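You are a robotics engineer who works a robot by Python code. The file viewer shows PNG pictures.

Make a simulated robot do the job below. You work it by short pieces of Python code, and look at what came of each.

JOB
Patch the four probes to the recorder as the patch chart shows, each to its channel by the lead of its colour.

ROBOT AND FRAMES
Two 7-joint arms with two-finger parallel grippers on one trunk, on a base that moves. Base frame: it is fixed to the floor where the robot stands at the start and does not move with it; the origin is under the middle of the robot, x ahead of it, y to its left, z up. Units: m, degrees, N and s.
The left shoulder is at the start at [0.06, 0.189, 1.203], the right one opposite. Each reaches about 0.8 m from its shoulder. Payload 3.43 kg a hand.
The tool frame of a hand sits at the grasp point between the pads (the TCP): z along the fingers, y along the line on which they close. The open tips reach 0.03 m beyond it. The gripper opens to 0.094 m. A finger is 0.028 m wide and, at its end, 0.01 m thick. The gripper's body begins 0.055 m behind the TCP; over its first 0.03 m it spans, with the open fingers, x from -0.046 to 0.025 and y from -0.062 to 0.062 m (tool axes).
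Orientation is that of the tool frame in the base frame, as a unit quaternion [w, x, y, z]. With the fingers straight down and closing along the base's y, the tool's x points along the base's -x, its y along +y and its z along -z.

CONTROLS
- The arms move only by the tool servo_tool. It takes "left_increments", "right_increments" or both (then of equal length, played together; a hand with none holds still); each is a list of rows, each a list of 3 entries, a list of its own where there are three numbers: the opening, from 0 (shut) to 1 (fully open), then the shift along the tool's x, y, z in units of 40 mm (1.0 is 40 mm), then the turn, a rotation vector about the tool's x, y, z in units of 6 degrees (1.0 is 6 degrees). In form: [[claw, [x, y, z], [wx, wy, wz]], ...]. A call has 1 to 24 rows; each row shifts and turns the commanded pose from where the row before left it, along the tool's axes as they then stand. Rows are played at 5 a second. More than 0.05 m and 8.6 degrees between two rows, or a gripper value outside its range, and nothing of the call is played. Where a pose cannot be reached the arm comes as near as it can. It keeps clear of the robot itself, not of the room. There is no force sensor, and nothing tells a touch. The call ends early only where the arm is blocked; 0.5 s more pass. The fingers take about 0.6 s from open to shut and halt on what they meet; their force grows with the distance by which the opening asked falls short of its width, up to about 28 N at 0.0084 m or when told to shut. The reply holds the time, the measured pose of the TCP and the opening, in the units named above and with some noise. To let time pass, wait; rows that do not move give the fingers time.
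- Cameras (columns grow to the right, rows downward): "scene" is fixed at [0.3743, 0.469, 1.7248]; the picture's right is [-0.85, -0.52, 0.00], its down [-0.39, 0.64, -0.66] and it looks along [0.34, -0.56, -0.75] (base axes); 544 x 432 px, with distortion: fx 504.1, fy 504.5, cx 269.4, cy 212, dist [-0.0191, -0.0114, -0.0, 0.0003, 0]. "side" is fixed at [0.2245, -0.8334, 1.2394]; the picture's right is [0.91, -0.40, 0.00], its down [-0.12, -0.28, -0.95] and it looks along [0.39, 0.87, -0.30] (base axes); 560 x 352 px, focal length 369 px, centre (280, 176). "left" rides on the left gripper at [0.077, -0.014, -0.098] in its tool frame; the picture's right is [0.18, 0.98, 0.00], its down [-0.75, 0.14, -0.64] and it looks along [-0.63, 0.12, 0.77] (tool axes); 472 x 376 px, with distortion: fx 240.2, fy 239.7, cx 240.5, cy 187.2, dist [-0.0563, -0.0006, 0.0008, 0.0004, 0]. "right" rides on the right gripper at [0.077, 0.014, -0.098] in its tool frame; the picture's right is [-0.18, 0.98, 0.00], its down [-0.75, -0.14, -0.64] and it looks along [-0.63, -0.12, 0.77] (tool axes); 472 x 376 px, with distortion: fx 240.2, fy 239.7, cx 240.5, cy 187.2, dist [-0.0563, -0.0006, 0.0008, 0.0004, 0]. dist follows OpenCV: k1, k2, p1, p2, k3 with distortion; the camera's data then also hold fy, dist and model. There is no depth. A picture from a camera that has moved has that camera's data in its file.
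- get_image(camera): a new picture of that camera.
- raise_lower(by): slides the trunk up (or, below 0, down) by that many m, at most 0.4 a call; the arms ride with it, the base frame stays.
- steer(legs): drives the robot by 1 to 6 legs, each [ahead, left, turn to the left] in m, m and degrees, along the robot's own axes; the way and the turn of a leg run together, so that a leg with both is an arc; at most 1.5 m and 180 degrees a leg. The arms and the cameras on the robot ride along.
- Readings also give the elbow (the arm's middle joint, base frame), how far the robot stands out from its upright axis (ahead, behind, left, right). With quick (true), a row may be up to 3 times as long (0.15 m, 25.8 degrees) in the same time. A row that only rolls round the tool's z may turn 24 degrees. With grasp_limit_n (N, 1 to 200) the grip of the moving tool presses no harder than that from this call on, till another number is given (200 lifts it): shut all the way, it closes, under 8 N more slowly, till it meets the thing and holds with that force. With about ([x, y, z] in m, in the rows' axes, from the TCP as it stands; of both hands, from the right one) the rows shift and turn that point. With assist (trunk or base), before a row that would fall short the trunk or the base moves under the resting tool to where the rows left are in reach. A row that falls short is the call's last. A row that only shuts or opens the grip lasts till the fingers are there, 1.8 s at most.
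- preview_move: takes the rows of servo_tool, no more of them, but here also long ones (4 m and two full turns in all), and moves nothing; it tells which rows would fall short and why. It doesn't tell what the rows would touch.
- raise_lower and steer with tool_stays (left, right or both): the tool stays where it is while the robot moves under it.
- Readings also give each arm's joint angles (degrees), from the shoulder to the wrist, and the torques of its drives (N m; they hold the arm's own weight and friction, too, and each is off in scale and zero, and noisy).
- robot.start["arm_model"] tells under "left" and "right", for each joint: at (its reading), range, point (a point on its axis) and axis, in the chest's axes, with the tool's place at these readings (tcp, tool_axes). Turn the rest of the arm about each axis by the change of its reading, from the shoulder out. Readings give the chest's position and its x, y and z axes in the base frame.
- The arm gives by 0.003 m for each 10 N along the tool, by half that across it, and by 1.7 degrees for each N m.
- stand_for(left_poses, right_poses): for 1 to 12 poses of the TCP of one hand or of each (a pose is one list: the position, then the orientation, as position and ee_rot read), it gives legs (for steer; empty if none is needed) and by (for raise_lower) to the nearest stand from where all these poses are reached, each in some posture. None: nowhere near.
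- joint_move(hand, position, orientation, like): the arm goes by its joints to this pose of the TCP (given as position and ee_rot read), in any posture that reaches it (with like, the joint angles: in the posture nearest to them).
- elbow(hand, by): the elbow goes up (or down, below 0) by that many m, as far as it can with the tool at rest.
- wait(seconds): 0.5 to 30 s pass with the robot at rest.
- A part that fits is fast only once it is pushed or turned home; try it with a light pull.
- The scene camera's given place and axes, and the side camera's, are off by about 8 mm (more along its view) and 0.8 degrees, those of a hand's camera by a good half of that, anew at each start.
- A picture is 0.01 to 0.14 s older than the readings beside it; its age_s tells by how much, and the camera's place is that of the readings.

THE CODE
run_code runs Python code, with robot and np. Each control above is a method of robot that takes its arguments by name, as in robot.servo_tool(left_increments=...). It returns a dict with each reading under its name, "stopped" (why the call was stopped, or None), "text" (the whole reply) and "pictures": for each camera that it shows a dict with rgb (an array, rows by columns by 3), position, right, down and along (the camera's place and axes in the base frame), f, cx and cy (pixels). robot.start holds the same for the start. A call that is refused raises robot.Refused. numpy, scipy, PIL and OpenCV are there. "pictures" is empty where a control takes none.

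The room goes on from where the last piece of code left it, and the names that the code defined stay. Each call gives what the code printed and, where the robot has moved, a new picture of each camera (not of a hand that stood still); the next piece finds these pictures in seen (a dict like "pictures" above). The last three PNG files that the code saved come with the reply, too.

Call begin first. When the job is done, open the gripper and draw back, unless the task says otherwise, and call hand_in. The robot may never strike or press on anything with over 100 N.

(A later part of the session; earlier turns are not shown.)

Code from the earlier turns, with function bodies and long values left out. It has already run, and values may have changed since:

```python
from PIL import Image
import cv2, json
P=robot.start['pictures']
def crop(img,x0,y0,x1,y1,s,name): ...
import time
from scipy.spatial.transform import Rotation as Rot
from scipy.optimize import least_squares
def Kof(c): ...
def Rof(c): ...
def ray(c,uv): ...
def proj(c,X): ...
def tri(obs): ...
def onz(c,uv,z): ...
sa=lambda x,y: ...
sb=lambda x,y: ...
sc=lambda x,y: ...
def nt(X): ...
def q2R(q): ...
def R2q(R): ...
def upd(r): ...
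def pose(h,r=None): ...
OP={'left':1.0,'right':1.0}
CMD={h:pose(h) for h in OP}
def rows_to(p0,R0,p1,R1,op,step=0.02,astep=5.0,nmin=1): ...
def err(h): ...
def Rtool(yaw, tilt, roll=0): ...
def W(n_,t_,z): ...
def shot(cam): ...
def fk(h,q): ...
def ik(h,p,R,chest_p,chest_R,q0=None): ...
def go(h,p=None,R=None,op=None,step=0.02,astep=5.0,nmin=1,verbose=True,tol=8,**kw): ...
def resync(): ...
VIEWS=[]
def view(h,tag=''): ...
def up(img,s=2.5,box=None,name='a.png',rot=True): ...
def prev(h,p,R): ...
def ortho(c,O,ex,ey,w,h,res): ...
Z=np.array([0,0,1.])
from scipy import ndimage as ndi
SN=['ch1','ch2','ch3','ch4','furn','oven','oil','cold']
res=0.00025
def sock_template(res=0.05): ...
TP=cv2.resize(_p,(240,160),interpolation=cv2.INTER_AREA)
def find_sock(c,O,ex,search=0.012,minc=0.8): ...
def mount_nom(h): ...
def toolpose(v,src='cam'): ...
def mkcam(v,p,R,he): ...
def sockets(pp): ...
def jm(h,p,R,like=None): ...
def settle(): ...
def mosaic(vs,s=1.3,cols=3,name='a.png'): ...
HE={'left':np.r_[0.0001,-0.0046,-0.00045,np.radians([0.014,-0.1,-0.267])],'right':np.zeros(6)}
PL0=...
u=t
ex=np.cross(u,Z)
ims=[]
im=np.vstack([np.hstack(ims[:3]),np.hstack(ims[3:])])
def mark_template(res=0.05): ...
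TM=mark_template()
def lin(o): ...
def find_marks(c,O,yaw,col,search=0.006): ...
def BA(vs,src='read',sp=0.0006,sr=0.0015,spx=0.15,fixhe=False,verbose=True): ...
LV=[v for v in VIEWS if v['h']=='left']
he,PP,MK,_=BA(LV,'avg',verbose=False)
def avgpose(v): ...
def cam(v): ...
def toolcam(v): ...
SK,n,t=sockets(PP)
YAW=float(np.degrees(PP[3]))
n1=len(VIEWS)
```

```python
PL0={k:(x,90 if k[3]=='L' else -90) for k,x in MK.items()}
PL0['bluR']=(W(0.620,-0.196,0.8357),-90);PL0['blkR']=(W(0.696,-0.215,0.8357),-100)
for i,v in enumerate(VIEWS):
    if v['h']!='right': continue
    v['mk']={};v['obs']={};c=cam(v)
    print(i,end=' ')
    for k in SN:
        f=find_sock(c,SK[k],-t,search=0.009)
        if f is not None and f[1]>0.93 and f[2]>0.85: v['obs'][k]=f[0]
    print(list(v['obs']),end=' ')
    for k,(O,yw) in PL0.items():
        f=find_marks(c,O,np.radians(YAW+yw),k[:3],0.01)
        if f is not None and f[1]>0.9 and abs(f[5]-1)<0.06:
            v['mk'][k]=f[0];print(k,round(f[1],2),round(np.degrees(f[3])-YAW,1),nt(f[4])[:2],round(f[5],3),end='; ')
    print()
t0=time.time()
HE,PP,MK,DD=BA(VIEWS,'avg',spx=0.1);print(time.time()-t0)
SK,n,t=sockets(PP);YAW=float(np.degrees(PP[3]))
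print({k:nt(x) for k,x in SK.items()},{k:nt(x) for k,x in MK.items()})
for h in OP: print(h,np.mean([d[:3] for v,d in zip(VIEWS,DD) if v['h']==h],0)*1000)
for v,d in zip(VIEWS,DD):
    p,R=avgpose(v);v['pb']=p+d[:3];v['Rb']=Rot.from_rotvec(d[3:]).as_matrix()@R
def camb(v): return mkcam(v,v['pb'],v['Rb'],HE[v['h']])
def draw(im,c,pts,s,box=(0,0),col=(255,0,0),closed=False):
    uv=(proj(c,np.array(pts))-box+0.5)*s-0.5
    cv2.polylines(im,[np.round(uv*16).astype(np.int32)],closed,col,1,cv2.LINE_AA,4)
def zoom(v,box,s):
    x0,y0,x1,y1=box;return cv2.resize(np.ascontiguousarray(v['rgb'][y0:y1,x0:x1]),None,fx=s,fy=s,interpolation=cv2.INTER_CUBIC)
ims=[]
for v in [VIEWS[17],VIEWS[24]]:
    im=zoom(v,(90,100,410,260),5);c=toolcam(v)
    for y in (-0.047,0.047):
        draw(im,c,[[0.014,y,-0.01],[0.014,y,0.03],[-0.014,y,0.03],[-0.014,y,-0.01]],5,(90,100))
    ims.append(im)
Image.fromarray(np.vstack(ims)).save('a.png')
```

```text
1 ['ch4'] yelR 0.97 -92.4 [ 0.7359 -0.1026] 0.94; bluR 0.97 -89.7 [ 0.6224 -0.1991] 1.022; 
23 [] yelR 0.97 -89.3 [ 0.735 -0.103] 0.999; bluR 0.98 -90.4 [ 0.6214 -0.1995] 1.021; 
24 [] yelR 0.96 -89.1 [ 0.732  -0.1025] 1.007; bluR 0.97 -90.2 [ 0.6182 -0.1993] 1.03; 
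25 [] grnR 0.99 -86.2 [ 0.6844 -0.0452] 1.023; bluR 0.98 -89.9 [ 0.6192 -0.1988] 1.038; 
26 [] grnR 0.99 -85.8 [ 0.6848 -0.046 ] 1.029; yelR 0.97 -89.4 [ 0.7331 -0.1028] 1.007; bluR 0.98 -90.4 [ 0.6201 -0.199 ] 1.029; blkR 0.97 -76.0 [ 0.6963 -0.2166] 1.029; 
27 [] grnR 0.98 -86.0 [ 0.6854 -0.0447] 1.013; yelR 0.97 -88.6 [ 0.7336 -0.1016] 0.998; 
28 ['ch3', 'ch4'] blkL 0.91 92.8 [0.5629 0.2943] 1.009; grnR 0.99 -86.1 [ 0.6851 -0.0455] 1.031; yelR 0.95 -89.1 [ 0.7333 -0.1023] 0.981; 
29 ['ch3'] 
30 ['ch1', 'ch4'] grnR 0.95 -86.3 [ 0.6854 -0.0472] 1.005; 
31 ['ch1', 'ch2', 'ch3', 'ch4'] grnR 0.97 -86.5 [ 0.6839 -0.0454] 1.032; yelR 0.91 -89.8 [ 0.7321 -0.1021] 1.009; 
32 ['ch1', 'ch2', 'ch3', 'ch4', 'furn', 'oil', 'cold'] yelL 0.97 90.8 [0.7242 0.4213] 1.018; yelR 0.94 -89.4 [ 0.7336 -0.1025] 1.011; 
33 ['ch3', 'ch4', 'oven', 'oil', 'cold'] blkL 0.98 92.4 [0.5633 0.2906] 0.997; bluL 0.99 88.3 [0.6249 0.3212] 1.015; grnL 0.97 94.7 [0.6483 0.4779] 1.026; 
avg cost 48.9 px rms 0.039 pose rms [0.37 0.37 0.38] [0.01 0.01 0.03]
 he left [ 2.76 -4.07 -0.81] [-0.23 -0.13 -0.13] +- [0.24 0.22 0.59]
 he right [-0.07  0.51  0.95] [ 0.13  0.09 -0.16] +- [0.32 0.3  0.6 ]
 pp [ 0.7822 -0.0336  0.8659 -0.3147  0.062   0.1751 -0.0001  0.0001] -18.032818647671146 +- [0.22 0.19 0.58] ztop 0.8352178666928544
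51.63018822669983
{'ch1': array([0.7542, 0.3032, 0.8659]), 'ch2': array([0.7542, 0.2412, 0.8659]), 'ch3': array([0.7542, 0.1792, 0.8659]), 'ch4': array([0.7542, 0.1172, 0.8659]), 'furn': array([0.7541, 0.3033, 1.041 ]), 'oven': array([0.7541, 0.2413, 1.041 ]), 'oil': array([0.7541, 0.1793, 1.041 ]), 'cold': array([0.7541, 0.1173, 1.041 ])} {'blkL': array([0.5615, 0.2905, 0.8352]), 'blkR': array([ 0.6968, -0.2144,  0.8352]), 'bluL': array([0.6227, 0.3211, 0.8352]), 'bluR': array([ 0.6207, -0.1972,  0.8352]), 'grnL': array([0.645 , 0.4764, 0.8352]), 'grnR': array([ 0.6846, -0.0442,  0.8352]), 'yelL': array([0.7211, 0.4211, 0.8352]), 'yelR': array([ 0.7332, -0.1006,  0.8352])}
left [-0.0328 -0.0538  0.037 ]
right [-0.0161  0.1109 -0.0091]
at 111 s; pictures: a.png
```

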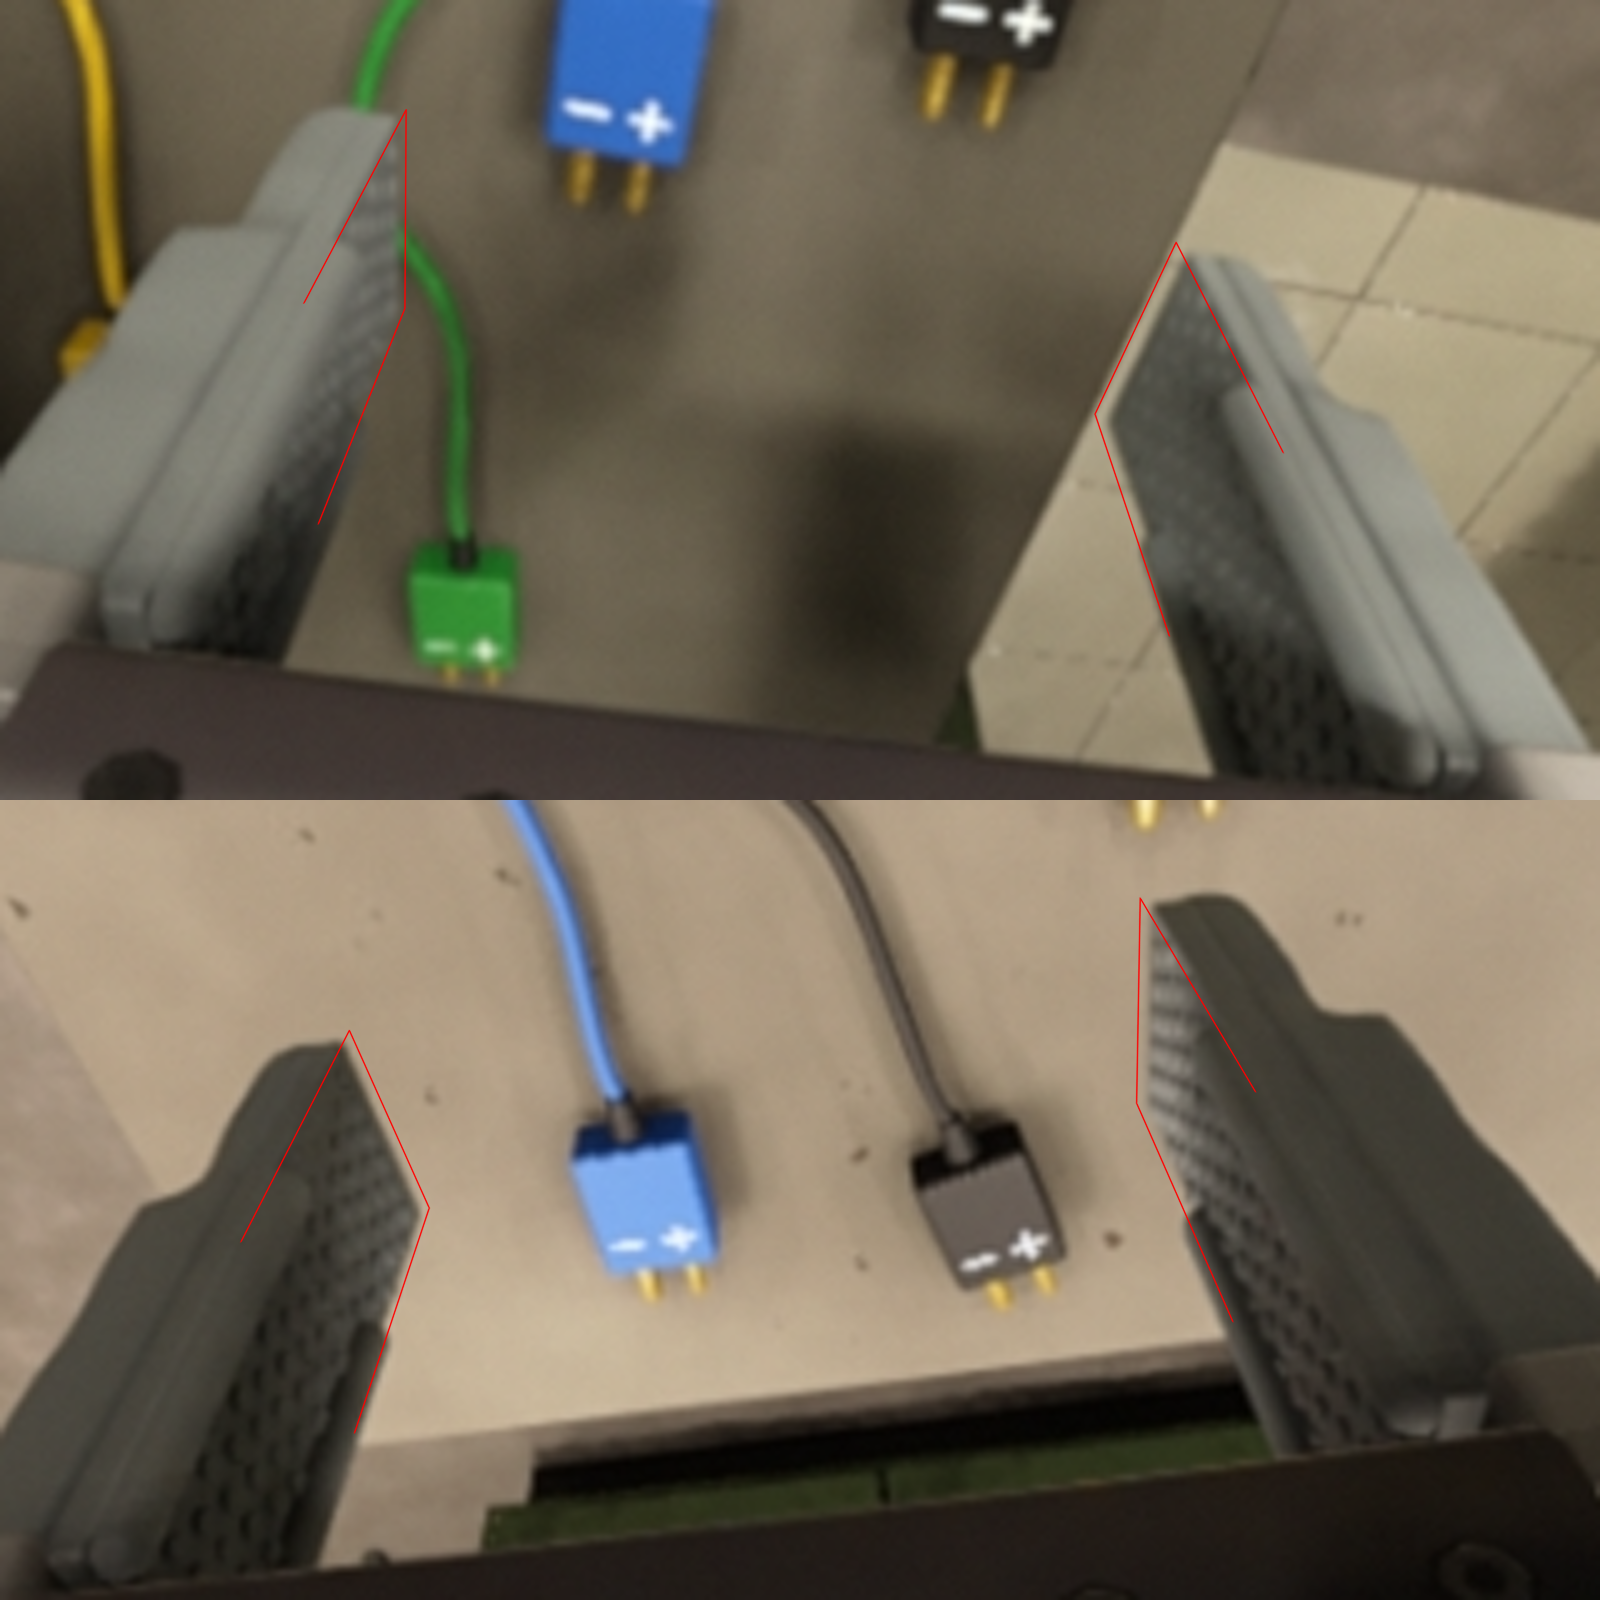

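```python
# plug frame: origin at the centre of the front face, x along the pins, y to the + side, z up
PD=dict(L=0.032,W=0.025,H=0.013,pin=0.014,mark=0.008)
def plug_wire():
    L,Wd,H,pin=PD['L'],PD['W']/2,PD['H']/2,PD['pin']
    ls=[[[0,Wd,z],[0,-Wd,z],[-L,-Wd,z],[-L,Wd,z],[0,Wd,z]] for z in (H,-H)]
    ls+=[[[x,y,H],[x,y,-H]] for x in (0,-L) for y in (Wd,-Wd)]
    ls+=[[[0,y,0],[pin,y,0]] for y in (0.00555,-0.00555)]
    ls+=[[[-L,0,0],[-L-0.01,0,0]]]
    m=-PD['mark'];ls+=[[[m,0.0019,H],[m,0.0095,H]],[[m-.0038,0.0057,H],[m+.0038,0.0057,H]],[[m,-0.0019,H],[m,-0.0095,H]]]
    return [np.array(l,float) for l in ls]
def plug_from_mark(M,yaw):
    R=Rot.from_euler('z',yaw).as_matrix();return M-R@np.array([-PD['mark'],0,PD['H']/2]),R
def overlay(v,c,plugs,half=(40,30),s=7,centre=None,extra=[]):
    uv=proj(c,plugs[0][0]-plugs[0][1][:,0]*0.012 if centre is None else centre)[0]
    x0=int(np.clip(uv[0]-half[0],0,v['rgb'].shape[1]-2*half[0]));y0=int(np.clip(uv[1]-half[1],0,v['rgb'].shape[0]-2*half[1]))
    im=zoom(v,(x0,y0,x0+2*half[0],y0+2*half[1]),s)
    for p,R in plugs:
        for l in plug_wire(): draw(im,c,p+l@R.T,s,(x0,y0))
    for l in extra: draw(im,c,l,s,(x0,y0),col=(0,255,255))
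    return np.ascontiguousarray(im[::-1,::-1])
YW={'bluL':88.4,'blkL':92.6,'grnL':94.0,'yelL':91.2,'grnR':-86,'yelR':-89.2,'bluR':-90.2,'blkR':-76}
ims=[]
for i,k in [(3,'bluL'),(9,'bluL'),(10,'blkL'),(28,'grnR'),(30,'grnR'),(25,'grnR')]:
    ims.append(overlay(VIEWS[i],camb(VIEWS[i]),[plug_from_mark(MK[k],np.radians(YAW+YW[k]))],(48,40),6))
Image.fromarray(np.vstack([np.hstack(ims[:3]),np.hstack(ims[3:])])).save('a.png')
```

```text
at 111 s; pictures: a.png
```

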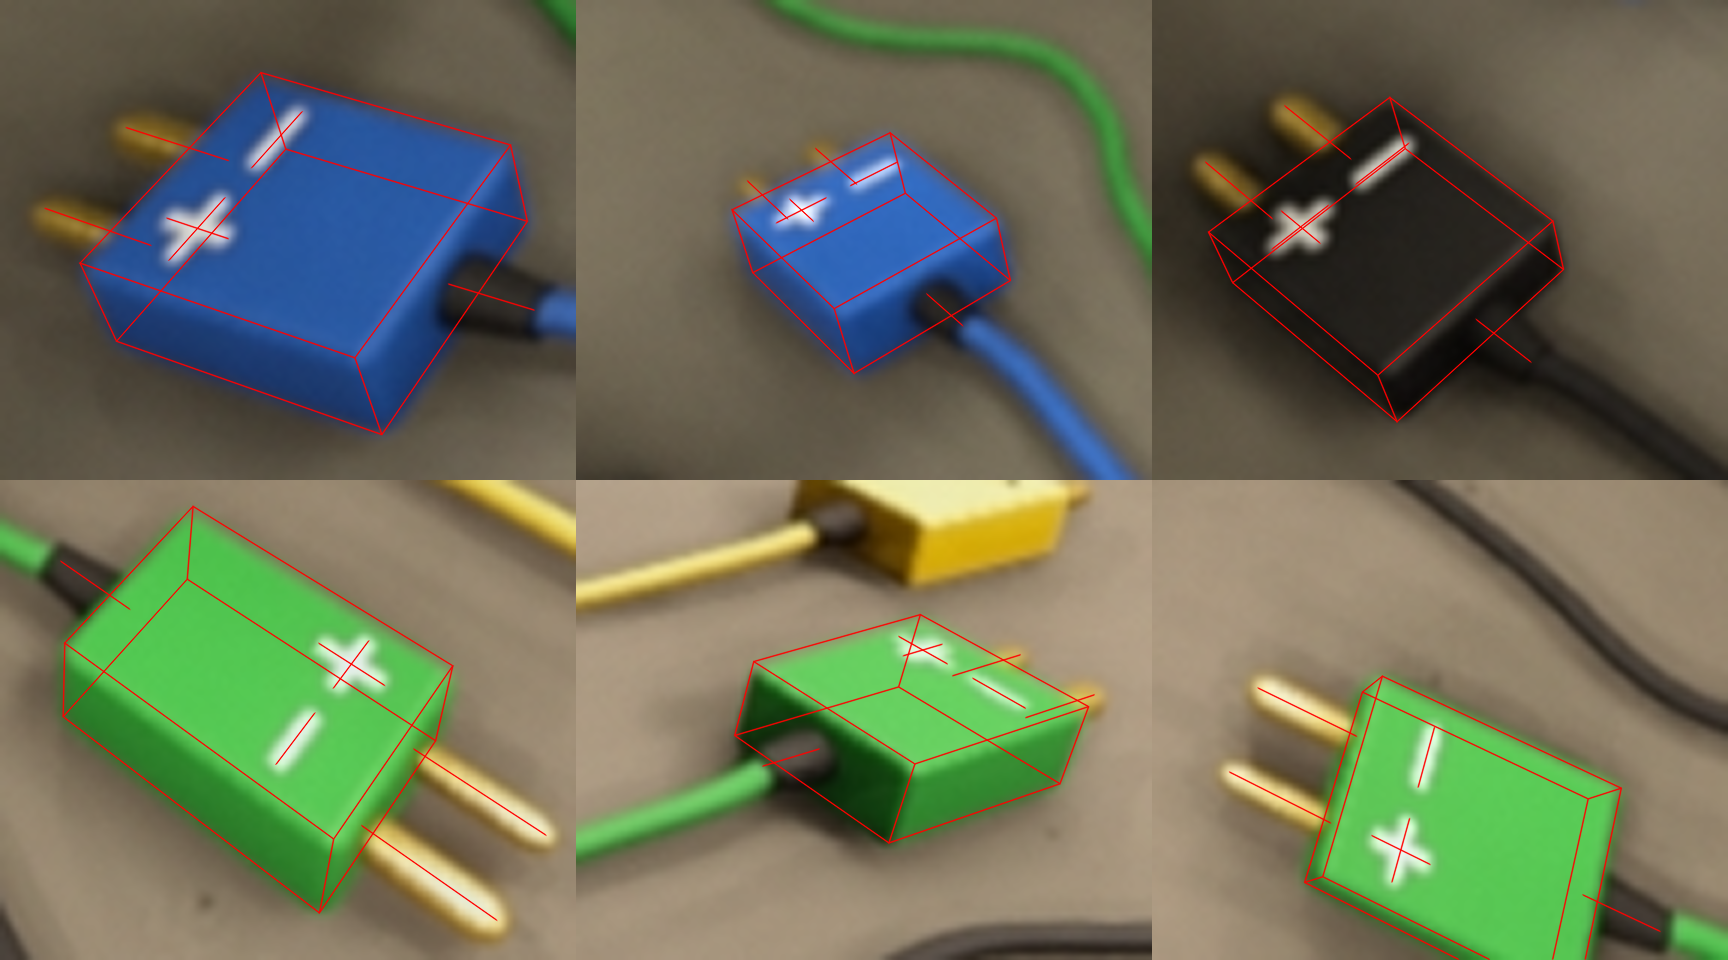

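```python
PD.update(pin=0.015,markz=0.0068);ZM=0.8352;ZT=0.822
def plug_from_mark(M,yaw):
    R=Rot.from_euler('z',yaw).as_matrix();return M-R@np.array([-PD['mark'],0,PD['markz']]),R
def grip_mask(v,op=None,grow=0.002):
    c=toolcam(v);op=v['op'] if op is None else op
    m=np.zeros(v['rgb'].shape[:2],np.uint8)
    def box(x0,x1,y0,y1,z0,z1):
        pts=np.array([[x,y,z] for x in (x0,x1) for y in np.linspace(y0,y1,5) for z in (z0,z1)])
        cv2.fillConvexPoly(m,cv2.convexHull(np.round(proj(c,pts)).astype(np.int32)),1)
    g=grow
    for s_ in (1,-1):
        box(-0.015-g,0.015+g,s_*(op/2-g),s_*(op/2+0.011+g),-0.06,0.03+g)
        box(-0.015-g,0.015+g,s_*(op/2-g),s_*(op/2+0.021+g),-0.06,0.003+g)
    box(-0.046,0.025+g,-0.064,0.064,-0.085,-0.052+g)
    m[300:]=1
    return m
PO=(SK['ch2']+SK['ch3'])/2+Z*0.095;PWD,PHT=0.27,0.27
acc=[];wts=[]
for v in VIEWS:
    if len(v.get('obs',{}))<2: continue
    c=camb(v);o=ortho(c,PO,-t,-Z,PWD,PHT,res).astype(np.float32)
    cm=dict(c);cm['rgb']=(1-grip_mask(v)).astype(np.float32);m=ortho(cm,PO,-t,-Z,PWD,PHT,res)>0.99
    xs=(np.arange(o.shape[1])+.5)*res-PWD/2;ys=(np.arange(o.shape[0])+.5)*res-PHT/2
    X=PO+xs[None,:,None]*-t+ys[:,None,None]*-Z-c['position'];d=np.linalg.norm(X,axis=2);ca=(X@c['along'])/d
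    w=((X@n)/d/d**2)**3*(ca>0.6)*cv2.GaussianBlur(cv2.erode(m.astype(np.uint8),np.ones((21,21))).astype(np.float32),(0,0),6)*m
    acc.append(o);wts.append(w)
wts=np.array(wts);PANEL=(np.array(acc)*wts[...,None]).sum(0)/(wts.sum(0)[...,None]+1e-9)
Image.fromarray(PANEL.clip(0,255).astype(np.uint8)).save('a.png')
s0=P['side'];p0=np.array(robot.start['right_position']);R0=q2R(robot.start['right_ee_rot'])
im=zoom(s0,(100,20,280,310),4)
for l in [[[0.077,0.014,-0.098],[0.077,0.014,-0.138]],[[0.077,0.014,-0.098],[0.117,0.014,-0.098]],[[0,0,0.03],[0,0,-0.205],[0.06,0,-0.205]],[[-0.046,-0.062,-0.055],[0.025,-0.062,-0.055],[0.025,-0.062,-0.085],[-0.046,-0.062,-0.085],[-0.046,-0.062,-0.055]]]:
    draw(im,s0,p0+np.array(l)@R0.T,4,(100,20))
Image.fromarray(im).save('b.png')
v=VIEWS[5];im=v['rgb'].copy();im[grip_mask(v)>0]//=2;up(im,2,name='c.png')
```

```text
at 111 s; pictures: a.png, b.png, c.png
```

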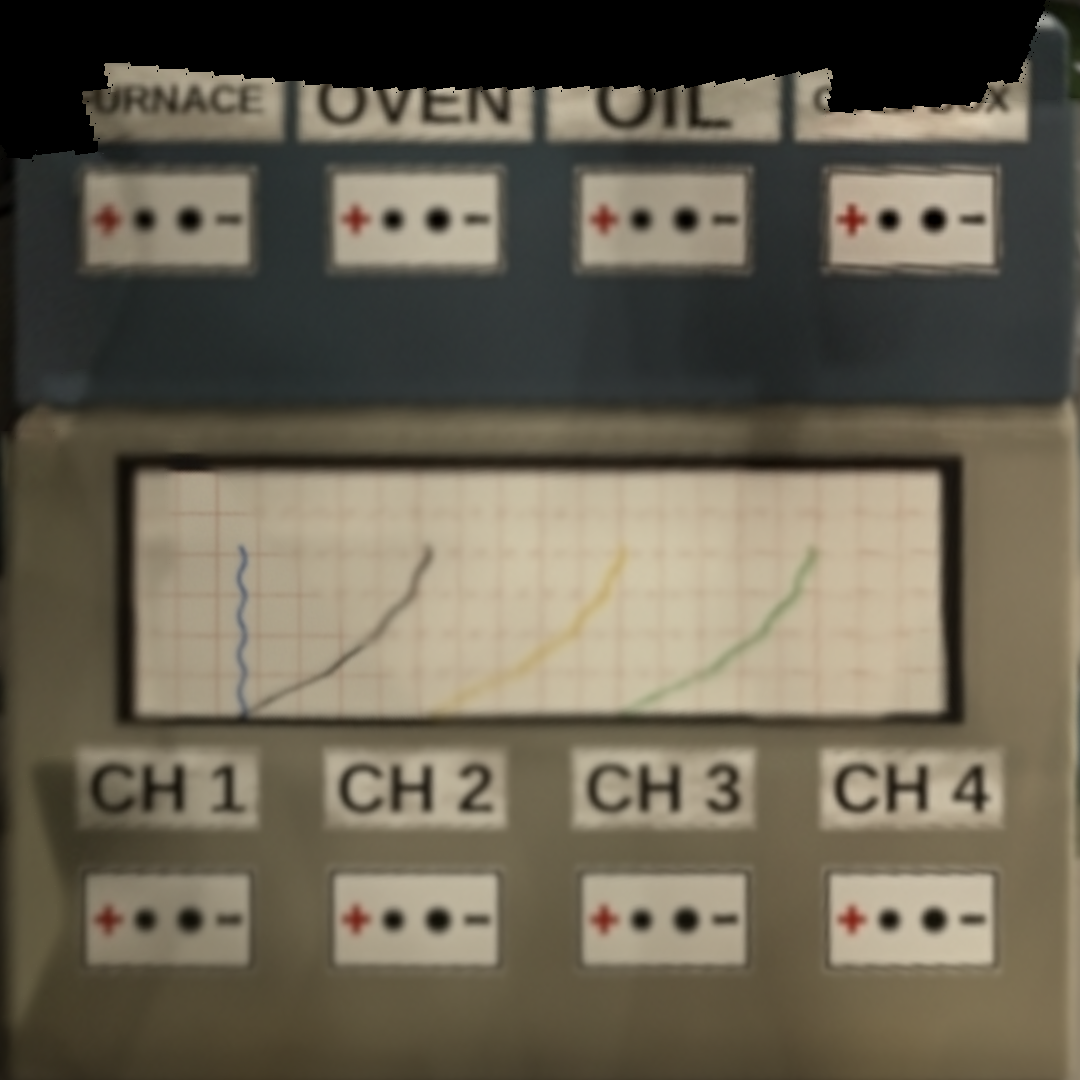

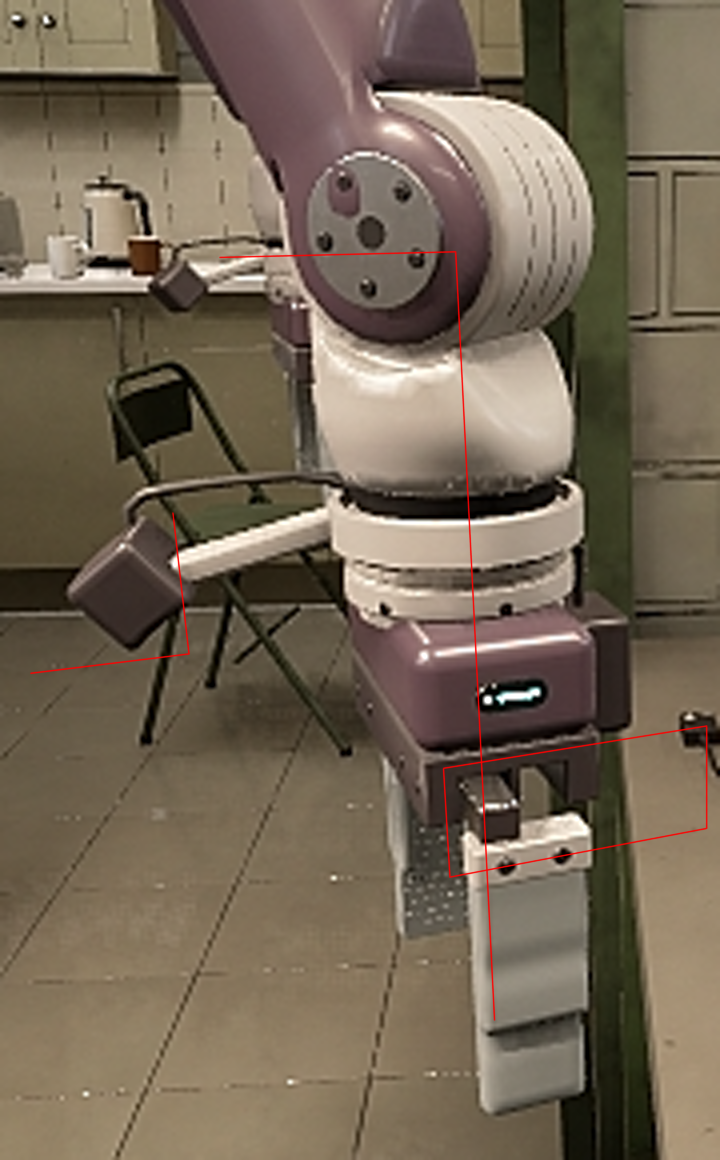

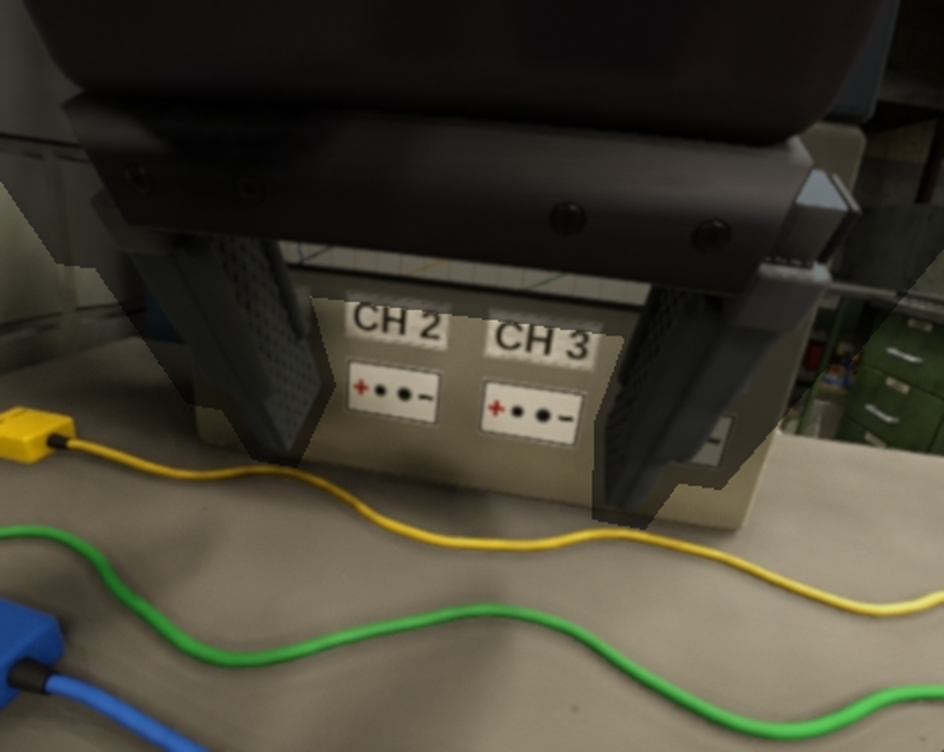

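```python
go('right',W(0.56,-0.12,1.08),Rtool(YAW+20,10),astep=7)
jm('right',W(0.50,-0.22,1.06),Rtool(YAW,0),like=[30,20,25,110,0,25,-30])
r=upd(robot.steer(legs=[[0,-0.10,0]]));resync()
print(nt(np.r_[r['robot x, y, heading'][:2],0]),r['robot x, y, heading'],r['chest position'])
TILT=25.;FACE=0.030;ZG=0.856
def grasp_pose(M,yawdeg,tilt=TILT,face=FACE):
    # M: mark centre, yawdeg relative to the panel normal
    y=np.radians(YAW+yawdeg);u=np.array([np.cos(y),np.sin(y),0])
    p=M+u*(PD['mark']-face);p[2]=ZT+0.001+0.03*np.cos(np.radians(tilt))+0.014*np.sin(np.radians(tilt))
    return p,Rtool(YAW+yawdeg,tilt)
cp=np.array(r['chest position']);cR=np.array(r['chest axes']).T
for dz in (0,-0.07):
    print(dz)
    for k in MK:
        p,R=grasp_pose(MK[k],YW[k]);q,e,m=ik('left',p,R,cp+Z*dz,cR,[-20,60,15,80,-60*np.sign(YW[k]),30,YW[k]]);print(k,nt(p),np.round(q),round(e,1),round(m))
    for k in SK:
        p=SK[k]-n*FACE+Z*0.0275;q,e,m=ik('left',p,Rtool(YAW,TILT),cp+Z*dz,cR);print(k,nt(p),np.round(q),round(e,1),round(m))
```

```text
right t=113.3 err mm [-1.6 -0.6  2.7] deg [0.16 0.02 0.12] op 0.0941 q [13.5, 18.5, 14.6, 129.3, 31.3, 10.9, -64.0]
right jm t=114.7 [ 1.3 -1.8  0.1] [ 0.11 -0.02 -0.03] [31.6, 15.4, 24.5, 121.1, 0.3, 19.0, -32.0]
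[0.191  0.0176 0.    ] [0.1871, -0.0424, -18.1] [0.1897, -0.0396, 1.2548]
0
blkL [0.5625 0.2685 0.8561] [ -5.  34.  76.  58. -60.  29. 155.] 0.0 17
blkR [ 0.6915 -0.193   0.8561] [-37.  91.   1.  45.  35.  28. -67.] 0.0 27
bluL [0.6221 0.2991 0.8561] [  0.  47.  55.  62. -62.  29. 147.] 0.0 25
bluR [ 0.6207 -0.1752  0.8561] [ -39.   74.   18.   57.   55.   24. -101.] 0.0 31
grnL [0.6466 0.4545 0.8561] [ 21.  69.  18.  74. -66.  26. 134.] 0.0 29
grnR [ 0.6831 -0.0222  0.8561] [ -19.   66.   30.   58.   57.   28. -119.] 0.0 27
yelL [0.7216 0.3991 0.8561] [ 12.  83.  -1.  68. -48.  34. 120.] 0.0 21
yelR [ 0.7329 -0.0786  0.8561] [-23.  90.  -2.  50.  40.  37. -98.] 0.0 18
ch1 [0.7242 0.3032 0.8934] [ 13.  54.  31.  80. -34. -10.  21.] 0.0 57
ch2 [0.7242 0.2412 0.8934] [  5.  54.  28.  84.  -9. -12.   5.] 0.0 54
ch3 [0.7242 0.1792 0.8934] [ -5.  56.  25.  86.   9. -12.  -5.] 0.0 51
ch4 [0.7242 0.1172 0.8934] [-14.  58.  23.  85.  30. -11. -17.] 0.0 49
furn [0.7241 0.3033 1.0685] [ 13.  29.  22.  96.  36.  10. -48.] 0.0 45
oven [0.7241 0.2413 1.0685] [  5.  27.  24.  98.  17.   6. -21.] 0.0 45
oil [0.7241 0.1793 1.0685] [ -5.  27.  24.  98. -18.   6.  22.] 0.0 45
cold [0.7241 0.1173 1.0685] [-14.  28.  25.  95. -35.  10.  47.] 0.0 45
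-0.07
blkL [0.5625 0.2685 0.8561] [ -5.  20.  72.  73. -55.  31. 150.] 0.0 22
blkR [ 0.6915 -0.193   0.8561] [-37.  76.   4.  56.  35.  28. -67.] 0.0 27
bluL [0.6221 0.2991 0.8561] [  0.  35.  52.  75. -58.  30. 142.] 0.0 25
bluR [ 0.6207 -0.1752  0.8561] [-39.  64.  14.  71.  53.  24. -99.] 0.0 31
grnL [0.6466 0.4545 0.8561] [ 21.  57.  19.  82. -60.  28. 128.] 0.0 27
grnR [ 0.6831 -0.0222  0.8561] [ -19.   59.   19.   76.   56.   28. -118.] 0.0 27
yelL [0.7216 0.3991 0.8561] [ 12.  72.  -1.  78. -46.  35. 118.] 0.0 20
yelR [ 0.7329 -0.0786  0.8561] [-23.  78.  -1.  63.  40.  37. -97.] 0.0 18
ch1 [0.7242 0.3032 0.8934] [ 13.  48.  18.  95. -45.  -8.  32.] 0.0 44
ch2 [0.7242 0.2412 0.8934] [  5.  47.  18.  98. -13.  -8.   9.] 0.0 44
ch3 [0.7242 0.1792 0.8934] [ -5.  47.  18.  97.  14.  -8. -10.] 0.0 44
ch4 [0.7242 0.1172 0.8934] [-14.  48.  18.  95.  46.  -8. -34.] 0.0 44
furn [0.7241 0.3033 1.0685] [ 13.  24.  15.  99.  18.  18. -30.] 0.0 37
oven [0.7241 0.2413 1.0685] [  5.  20.  20.  99.   7.  17. -10.] 0.0 38
oil [0.7241 0.1793 1.0685] [-5. 20. 21. 98. -7. 17. 11.] 0.0 38
cold [0.7241 0.1173 1.0685] [-14.  21.  21.  96. -18.  19.  29.] 0.0 36
at 116 s; pictures: scene, right, left, side
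```

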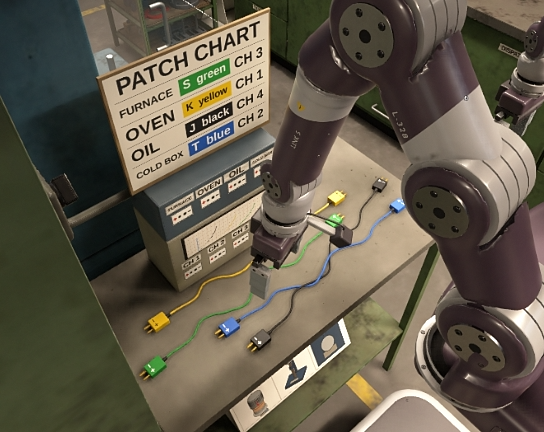

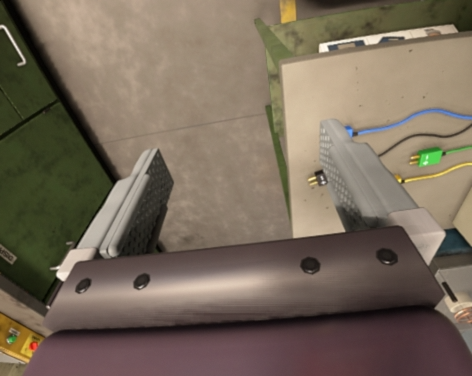

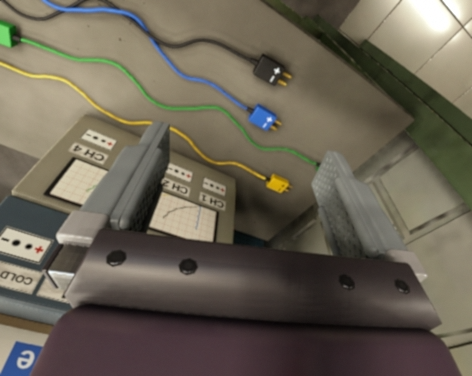

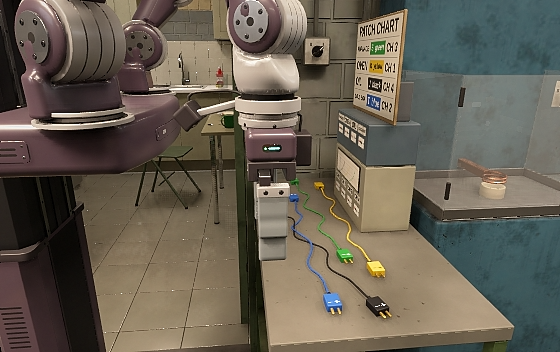

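```python
def grip_mask(v,op=None,grow=0.0015):
    c=toolcam(v);op=v['op'] if op is None else op
    m=np.zeros(v['rgb'].shape[:2],np.uint8)
    def box(x0,x1,y0,y1,z0,z1):
        pts=np.array([[x,y,z] for x in (x0,x1) for y in np.linspace(y0,y1,5) for z in (z0,z1)])
        cv2.fillConvexPoly(m,cv2.convexHull(np.round(proj(c,pts)).astype(np.int32)),1)
    g=grow
    for s_ in (1,-1):
        box(-0.014-g,0.014+g,s_*(op/2-g),s_*(op/2+0.011+g),-0.05,0.029+g)
        box(-0.014-g,0.014+g,s_*(op/2-g),s_*(op/2+0.019+g),-0.05,0.0+g)
    box(-0.02,0.016+g,-0.06,0.06,-0.08,-0.055+g)
    m[300:]=1
    return m
def locate(h,k,search=0.008,show=True,name='a.png'):
    v=view(h,'loc '+k);c=cam(v)
    f=find_marks(c,MK[k],np.radians(YAW+YW[k]),k[:3],search)
    if f is None or f[1]<0.85: print('NOT FOUND',None if f is None else f[1:3]);return v,None
    f=find_marks(c,f[4],f[3],k[:3],0.002)
    d=f[4]-MK[k];MK[k]=f[4];YW[k]=(np.degrees(f[3])-YAW+180)%360-180
    print(k,nt(MK[k]),'moved',np.round(nt(d)*1000,1),'yaw',round(YW[k],1),'q',round(f[1],3),'scale',round(f[5],3))
    if show: Image.fromarray(overlay(v,c,[plug_from_mark(MK[k],f[3])],(80,60),6)).save(name)
    return v,f
r=upd(robot.raise_lower(by=-0.04));resync()
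go('right',W(0.44,-0.38,1.06),Rtool(YAW,0))
go('left',W(0.62,0.05,0.99),Rtool(YAW-30,5),op=0.5,astep=7)
p,R=grasp_pose(MK['yelR'],YW['yelR'])
go('left',p+Z*0.05-n*0.03-t*0.02,R,astep=6);settle()
v,f=locate('left','yelR')
```

```text
right t=119.5 err mm [-1.3 -0.2 -1.9] deg [ 0.13  0.1  -0.03] op 0.0941 q [48.3, 8.6, 21.4, 124.0, 0.0, 26.0, -48.4]
left t=122.3 err mm [-0.8 -0.6  0.4] deg [-0.02 -0.26 -0.06] op 0.0476 q [-23.1, 44.7, -4.8, 116.1, 1.4, 18.7, -8.3]
left t=124.9 err mm [ 0.4 -1.  -1.4] deg [-0.04 -0.07  0.  ] op 0.0476 q [-26.3, 72.1, -3.2, 74.7, 44.7, 32.3, -100.5]
yelR [ 0.7332 -0.1003  0.8352] moved [0.1 0.3 0. ] yaw -88.7 q 0.96 scale 0.992
at 125 s; pictures: scene, right, left, side, a.png
```

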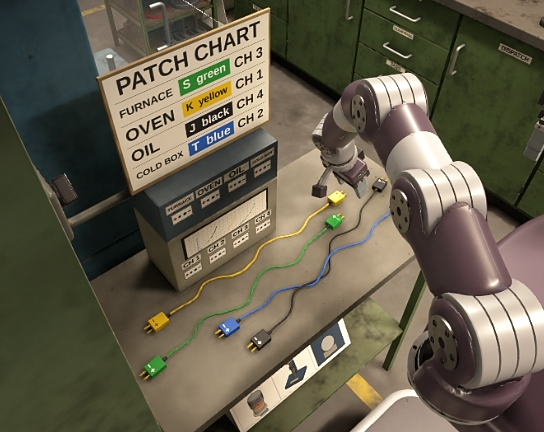

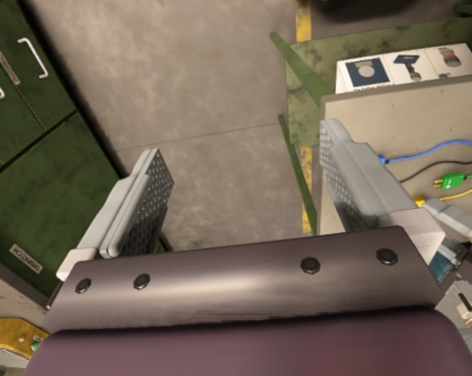

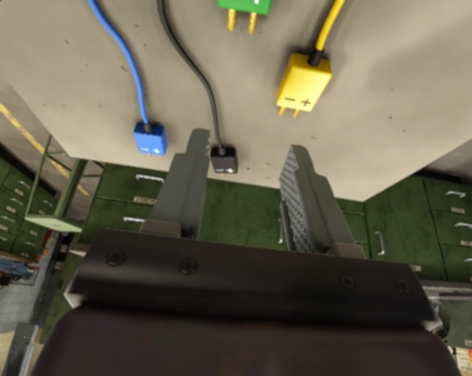

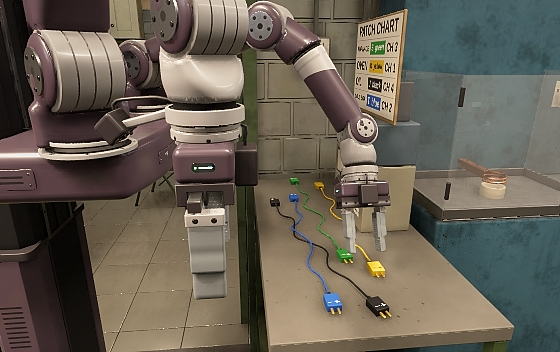

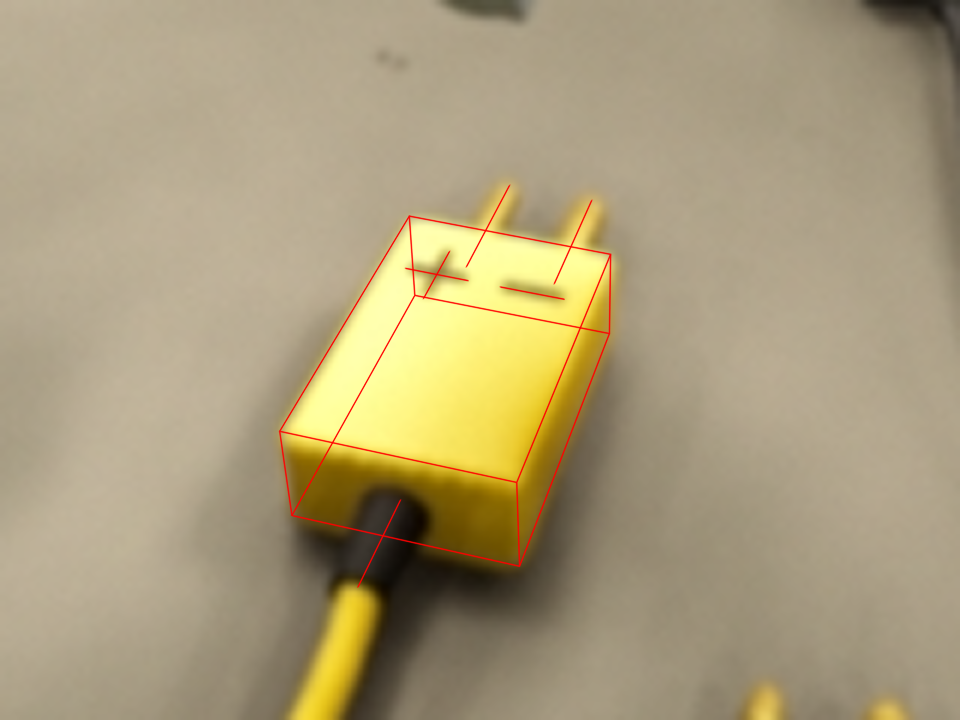

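```python
def bias(v):
    p,R=avgpose(v);return p-v['cmd'][0],R@v['cmd'][1].T
p,R=grasp_pose(MK['yelR'],YW['yelR'])
go('left',p+Z*0.02,R,op=0.43,step=0.01);settle()
v,f=locate('left','yelR',show=False);b,bR=bias(v);print(b*1000)
p,R=grasp_pose(MK['yelR'],YW['yelR'])
go('left',p-b+Z*0.001,R,step=0.005);settle()
v,f=locate('left','yelR');pa,Ra=avgpose(v);print('tool-goal',nt(pa-p)*1000,np.degrees(Rot.from_matrix(Ra@R.T).as_rotvec()))
s=shot('side');up(s['rgb'],6,(320,110,440,300),'b.png',False)
```

```text
left t=126.8 err mm [ 0.1 -0.7 -1.8] deg [0.08 0.12 0.  ] op 0.0404 q [-22.7, 80.6, -4.9, 64.5, 40.7, 36.3, -98.5]
yelR [ 0.7327 -0.1006  0.8352] moved [-0.5 -0.3  0. ] yaw -88.7 q 0.969 scale 1.004
[-1.4464 -0.8352 -1.4056]
left t=128.3 err mm [-0.6 -0.1 -1.6] deg [ 0.06 -0.04  0.09] op 0.0404 q [-22.7, 83.5, -4.8, 61.6, 40.9, 36.1, -98.8]
yelR [ 0.7333 -0.1004  0.8352] moved [0.6 0.2 0. ] yaw -88.7 q 0.959 scale 0.998
tool-goal [ 0.6 -0.2  1. ] [ 0.1115 -0.0601  0.0565]
at 129 s; pictures: scene, left, side, a.png, b.png
```

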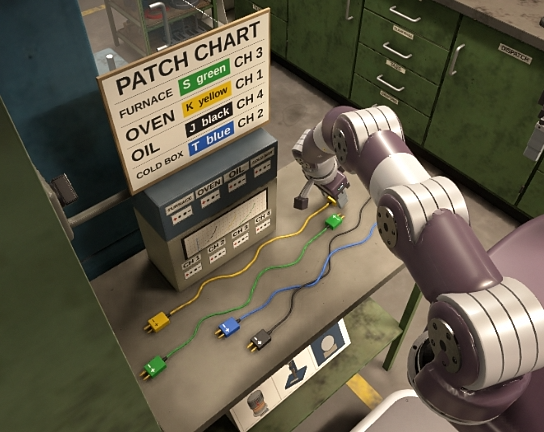

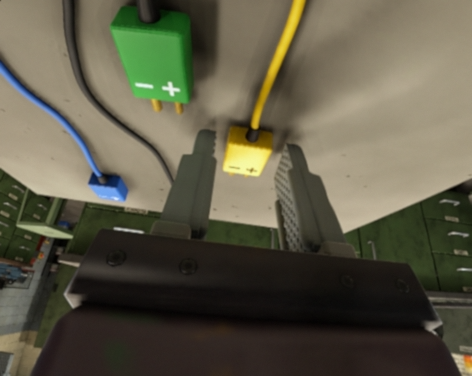

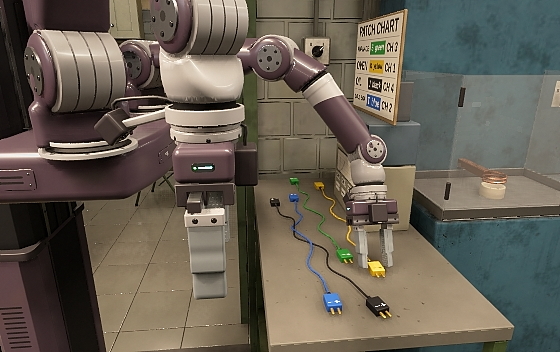

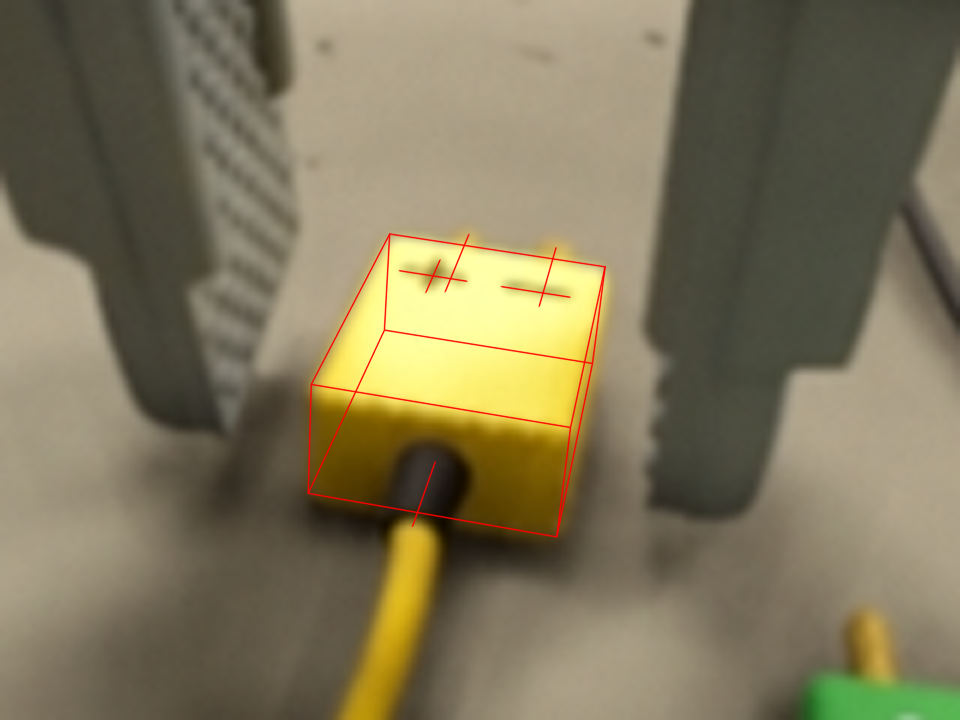

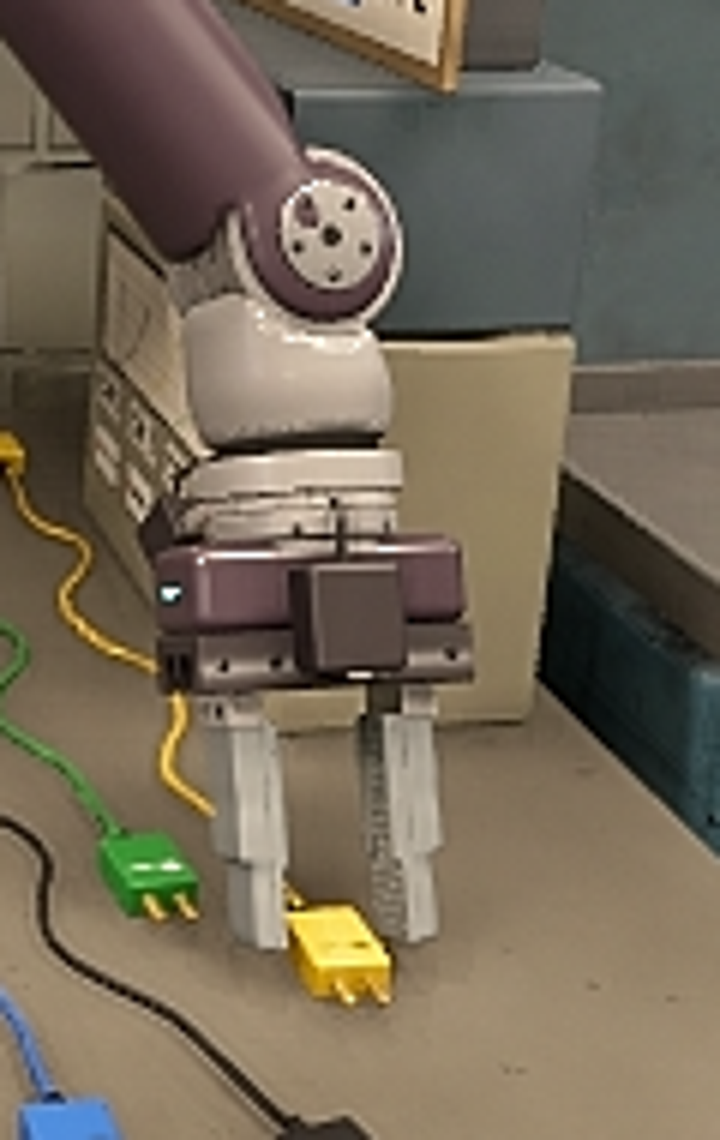

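```python
go('left',CMD['left'][0]-Z*0.0015);settle()
go('left',op=0.29,nmin=2);go('left',op=0.0,nmin=4);settle()
v,f=locate('left','yelR');pa,Ra=avgpose(v)
pp_,Rp_=plug_from_mark(MK['yelR'],f[3])
TP=(Ra.T@(pp_-pa),Ra.T@Rp_);print('plug in tool',TP[0]*1000,np.degrees(Rot.from_matrix(TP[1]).as_euler('xyz')),'tool z',pa[2]);VG=v
```

```text
left t=129.2 err mm [ 0.3 -0.7 -0.2] deg [ 0.06 -0.04  0.09] op 0.0404 q [-22.7, 83.8, -4.8, 61.4, 40.8, 36.2, -98.7]
left t=130.5 err mm [ 0.3 -0.8 -0.3] deg [0.08 0.12 0.06] op 0.0275 q [-22.7, 83.8, -4.9, 61.3, 40.7, 36.2, -98.5]
left t=131.7 err mm [ 0.  -0.3 -0.4] deg [-0.14 -0.18  0.04] op 0.025 q [-22.7, 83.5, -4.5, 61.9, 41.7, 35.6, -99.7]
NOT FOUND None
Traceback (most recent call last):
  File "code25", line 5, in <module>
    pp_,Rp_=plug_from_mark(MK['yelR'],f[3])
                                      ~^^^
TypeError: 'NoneType' object is not subscriptable
at 132 s; pictures: scene, left, side
```

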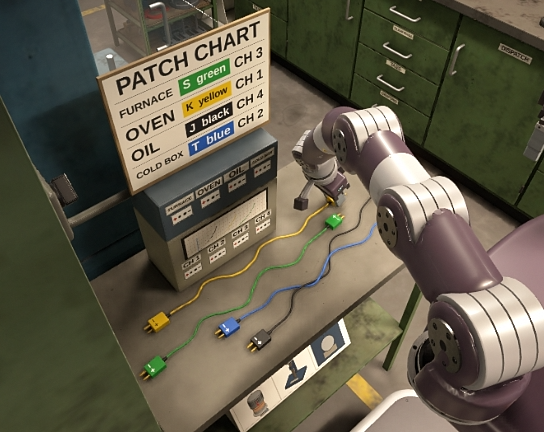

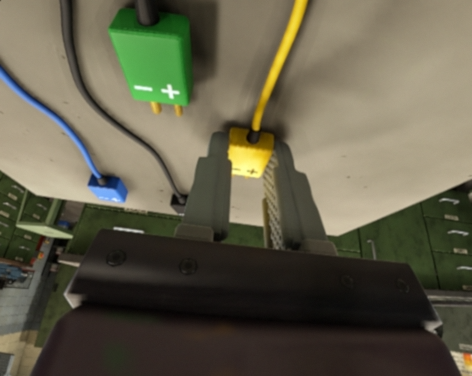

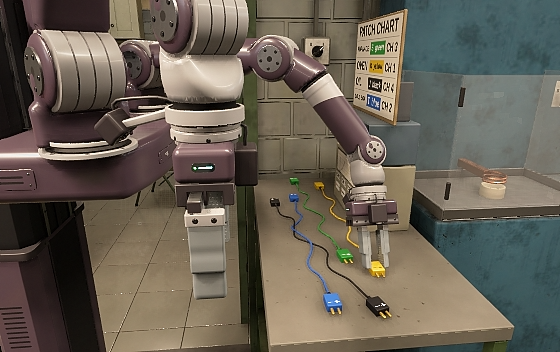

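```python
def fit_plus(c,O,Rp,col,xmax=0.004):
    # O: mark centre guess, Rp: plug axes; fits only the + half. returns mark centre on the top plane
    ex=-Rp[:,1];ey=-Rp[:,0]
    for it in range(2):
        cx=(xmax-0.0105)/2
        o=lin(ortho(c,O+ex*cx,ex,ey,xmax+0.0105,0.012,res))@np.array([.3,.59,.11])
        yy,xx=np.mgrid[0:o.shape[0],0:o.shape[1]].astype(float);xx+=cx/res-(o.shape[1]-1)/2;yy-=(o.shape[0]-1)/2
        sg=-1 if col=='yel' else 1
        def model(p):
            p=p-[20,20,0,0];B=ndi.gaussian_filter(TM,(abs(p[3]),abs(p[2])))
            D=ndi.map_coordinates(B,[yy-p[1]+79.5,xx-p[0]+79.5],order=1)
            A=np.stack([np.ones_like(D),xx/70,yy/28,sg*D],-1).reshape(-1,4);co=np.linalg.lstsq(A,o.ravel(),rcond=None)[0]
            if co[3]<0: co=np.r_[np.linalg.lstsq(A[:,:3],o.ravel(),rcond=None)[0],0]
            return (A@co-o.ravel())/o.std()
        g=[(a,b) for a in range(-8,9,4) for b in range(-12,13,4)] if it==0 else [(0,0)]
        a,b=min(g,key=lambda s:np.sum(model(np.array([20+s[0],20+s[1],2.5,4.]))**2))
        s=least_squares(model,[20+a,20+b,2.5,4],diff_step=2e-3,max_nfev=25)
        O=O+ex*(s.x[0]-20)*res+ey*(s.x[1]-20)*res
    return O,1-np.var(s.fun)
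def held_on_table(v,k):
    c=cam(v);pa,Ra=avgpose(v);u=np.cross(Ra[:,1],Z);yaw=np.arctan2(u[1],u[0])
    M=MK[k].copy();M-=Ra[:,1]*((M-pa)@Ra[:,1]);M[2]=ZM
    M,q=fit_plus(c,M,Rot.from_euler('z',yaw).as_matrix(),k[:3])
    pp_,Rp_=plug_from_mark(M,yaw);TP=(Ra.T@(pp_-pa),Ra.T@Rp_)
    print('plug in tool',np.round(TP[0]*1000,2),np.round(np.degrees(Rot.from_matrix(TP[1]).as_euler('xyz')),2),'face ahead',round((pp_-pa)@u*1000,1),'tool z',round(pa[2],4),'q',round(q,3))
    return TP
TP=held_on_table(VG if 'VG' in dir() else VIEWS[-1],'yelR');VG=VIEWS[-1]
im0=overlay(VG,toolcam(VG),[TP],(45,40),9)
go('left',CMD['left'][0]+Z*0.035-n*0.005,step=0.008);settle();v=view('left')
def slip(v,col):
    M0=TP[0]+TP[1]@[-PD['mark'],0,PD['markz']];M,q=fit_plus(toolcam(v),M0,TP[1],col)
    print('slip px',np.round(proj(toolcam(v),M)[0]-proj(toolcam(v),M0)[0],2),'mm',np.round(TP[1].T@(M-M0)*1000,2),'q',round(q,3),'op',v['op'])
slip(v,'yel')
Image.fromarray(np.hstack([im0,overlay(v,toolcam(v),[TP],(45,40),9)])).save('a.png')
```

```text
plug in tool [-15.68   0.53  38.36] [ 179.75  -25.09 -180.  ] face ahead 30.5 tool z 0.8565 q 0.95
left t=133.7 err mm [-0.3 -1.4 -0.7] deg [-0.12 -0.2  -0.02] op 0.025 q [-22.9, 76.5, -3.6, 68.0, 41.8, 35.5, -99.7]
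slip px [-0.01 -0.01] mm [-0.01 -0.01  0.  ] q 0.957 op 0.025
at 134 s; pictures: scene, left, side, a.png
```

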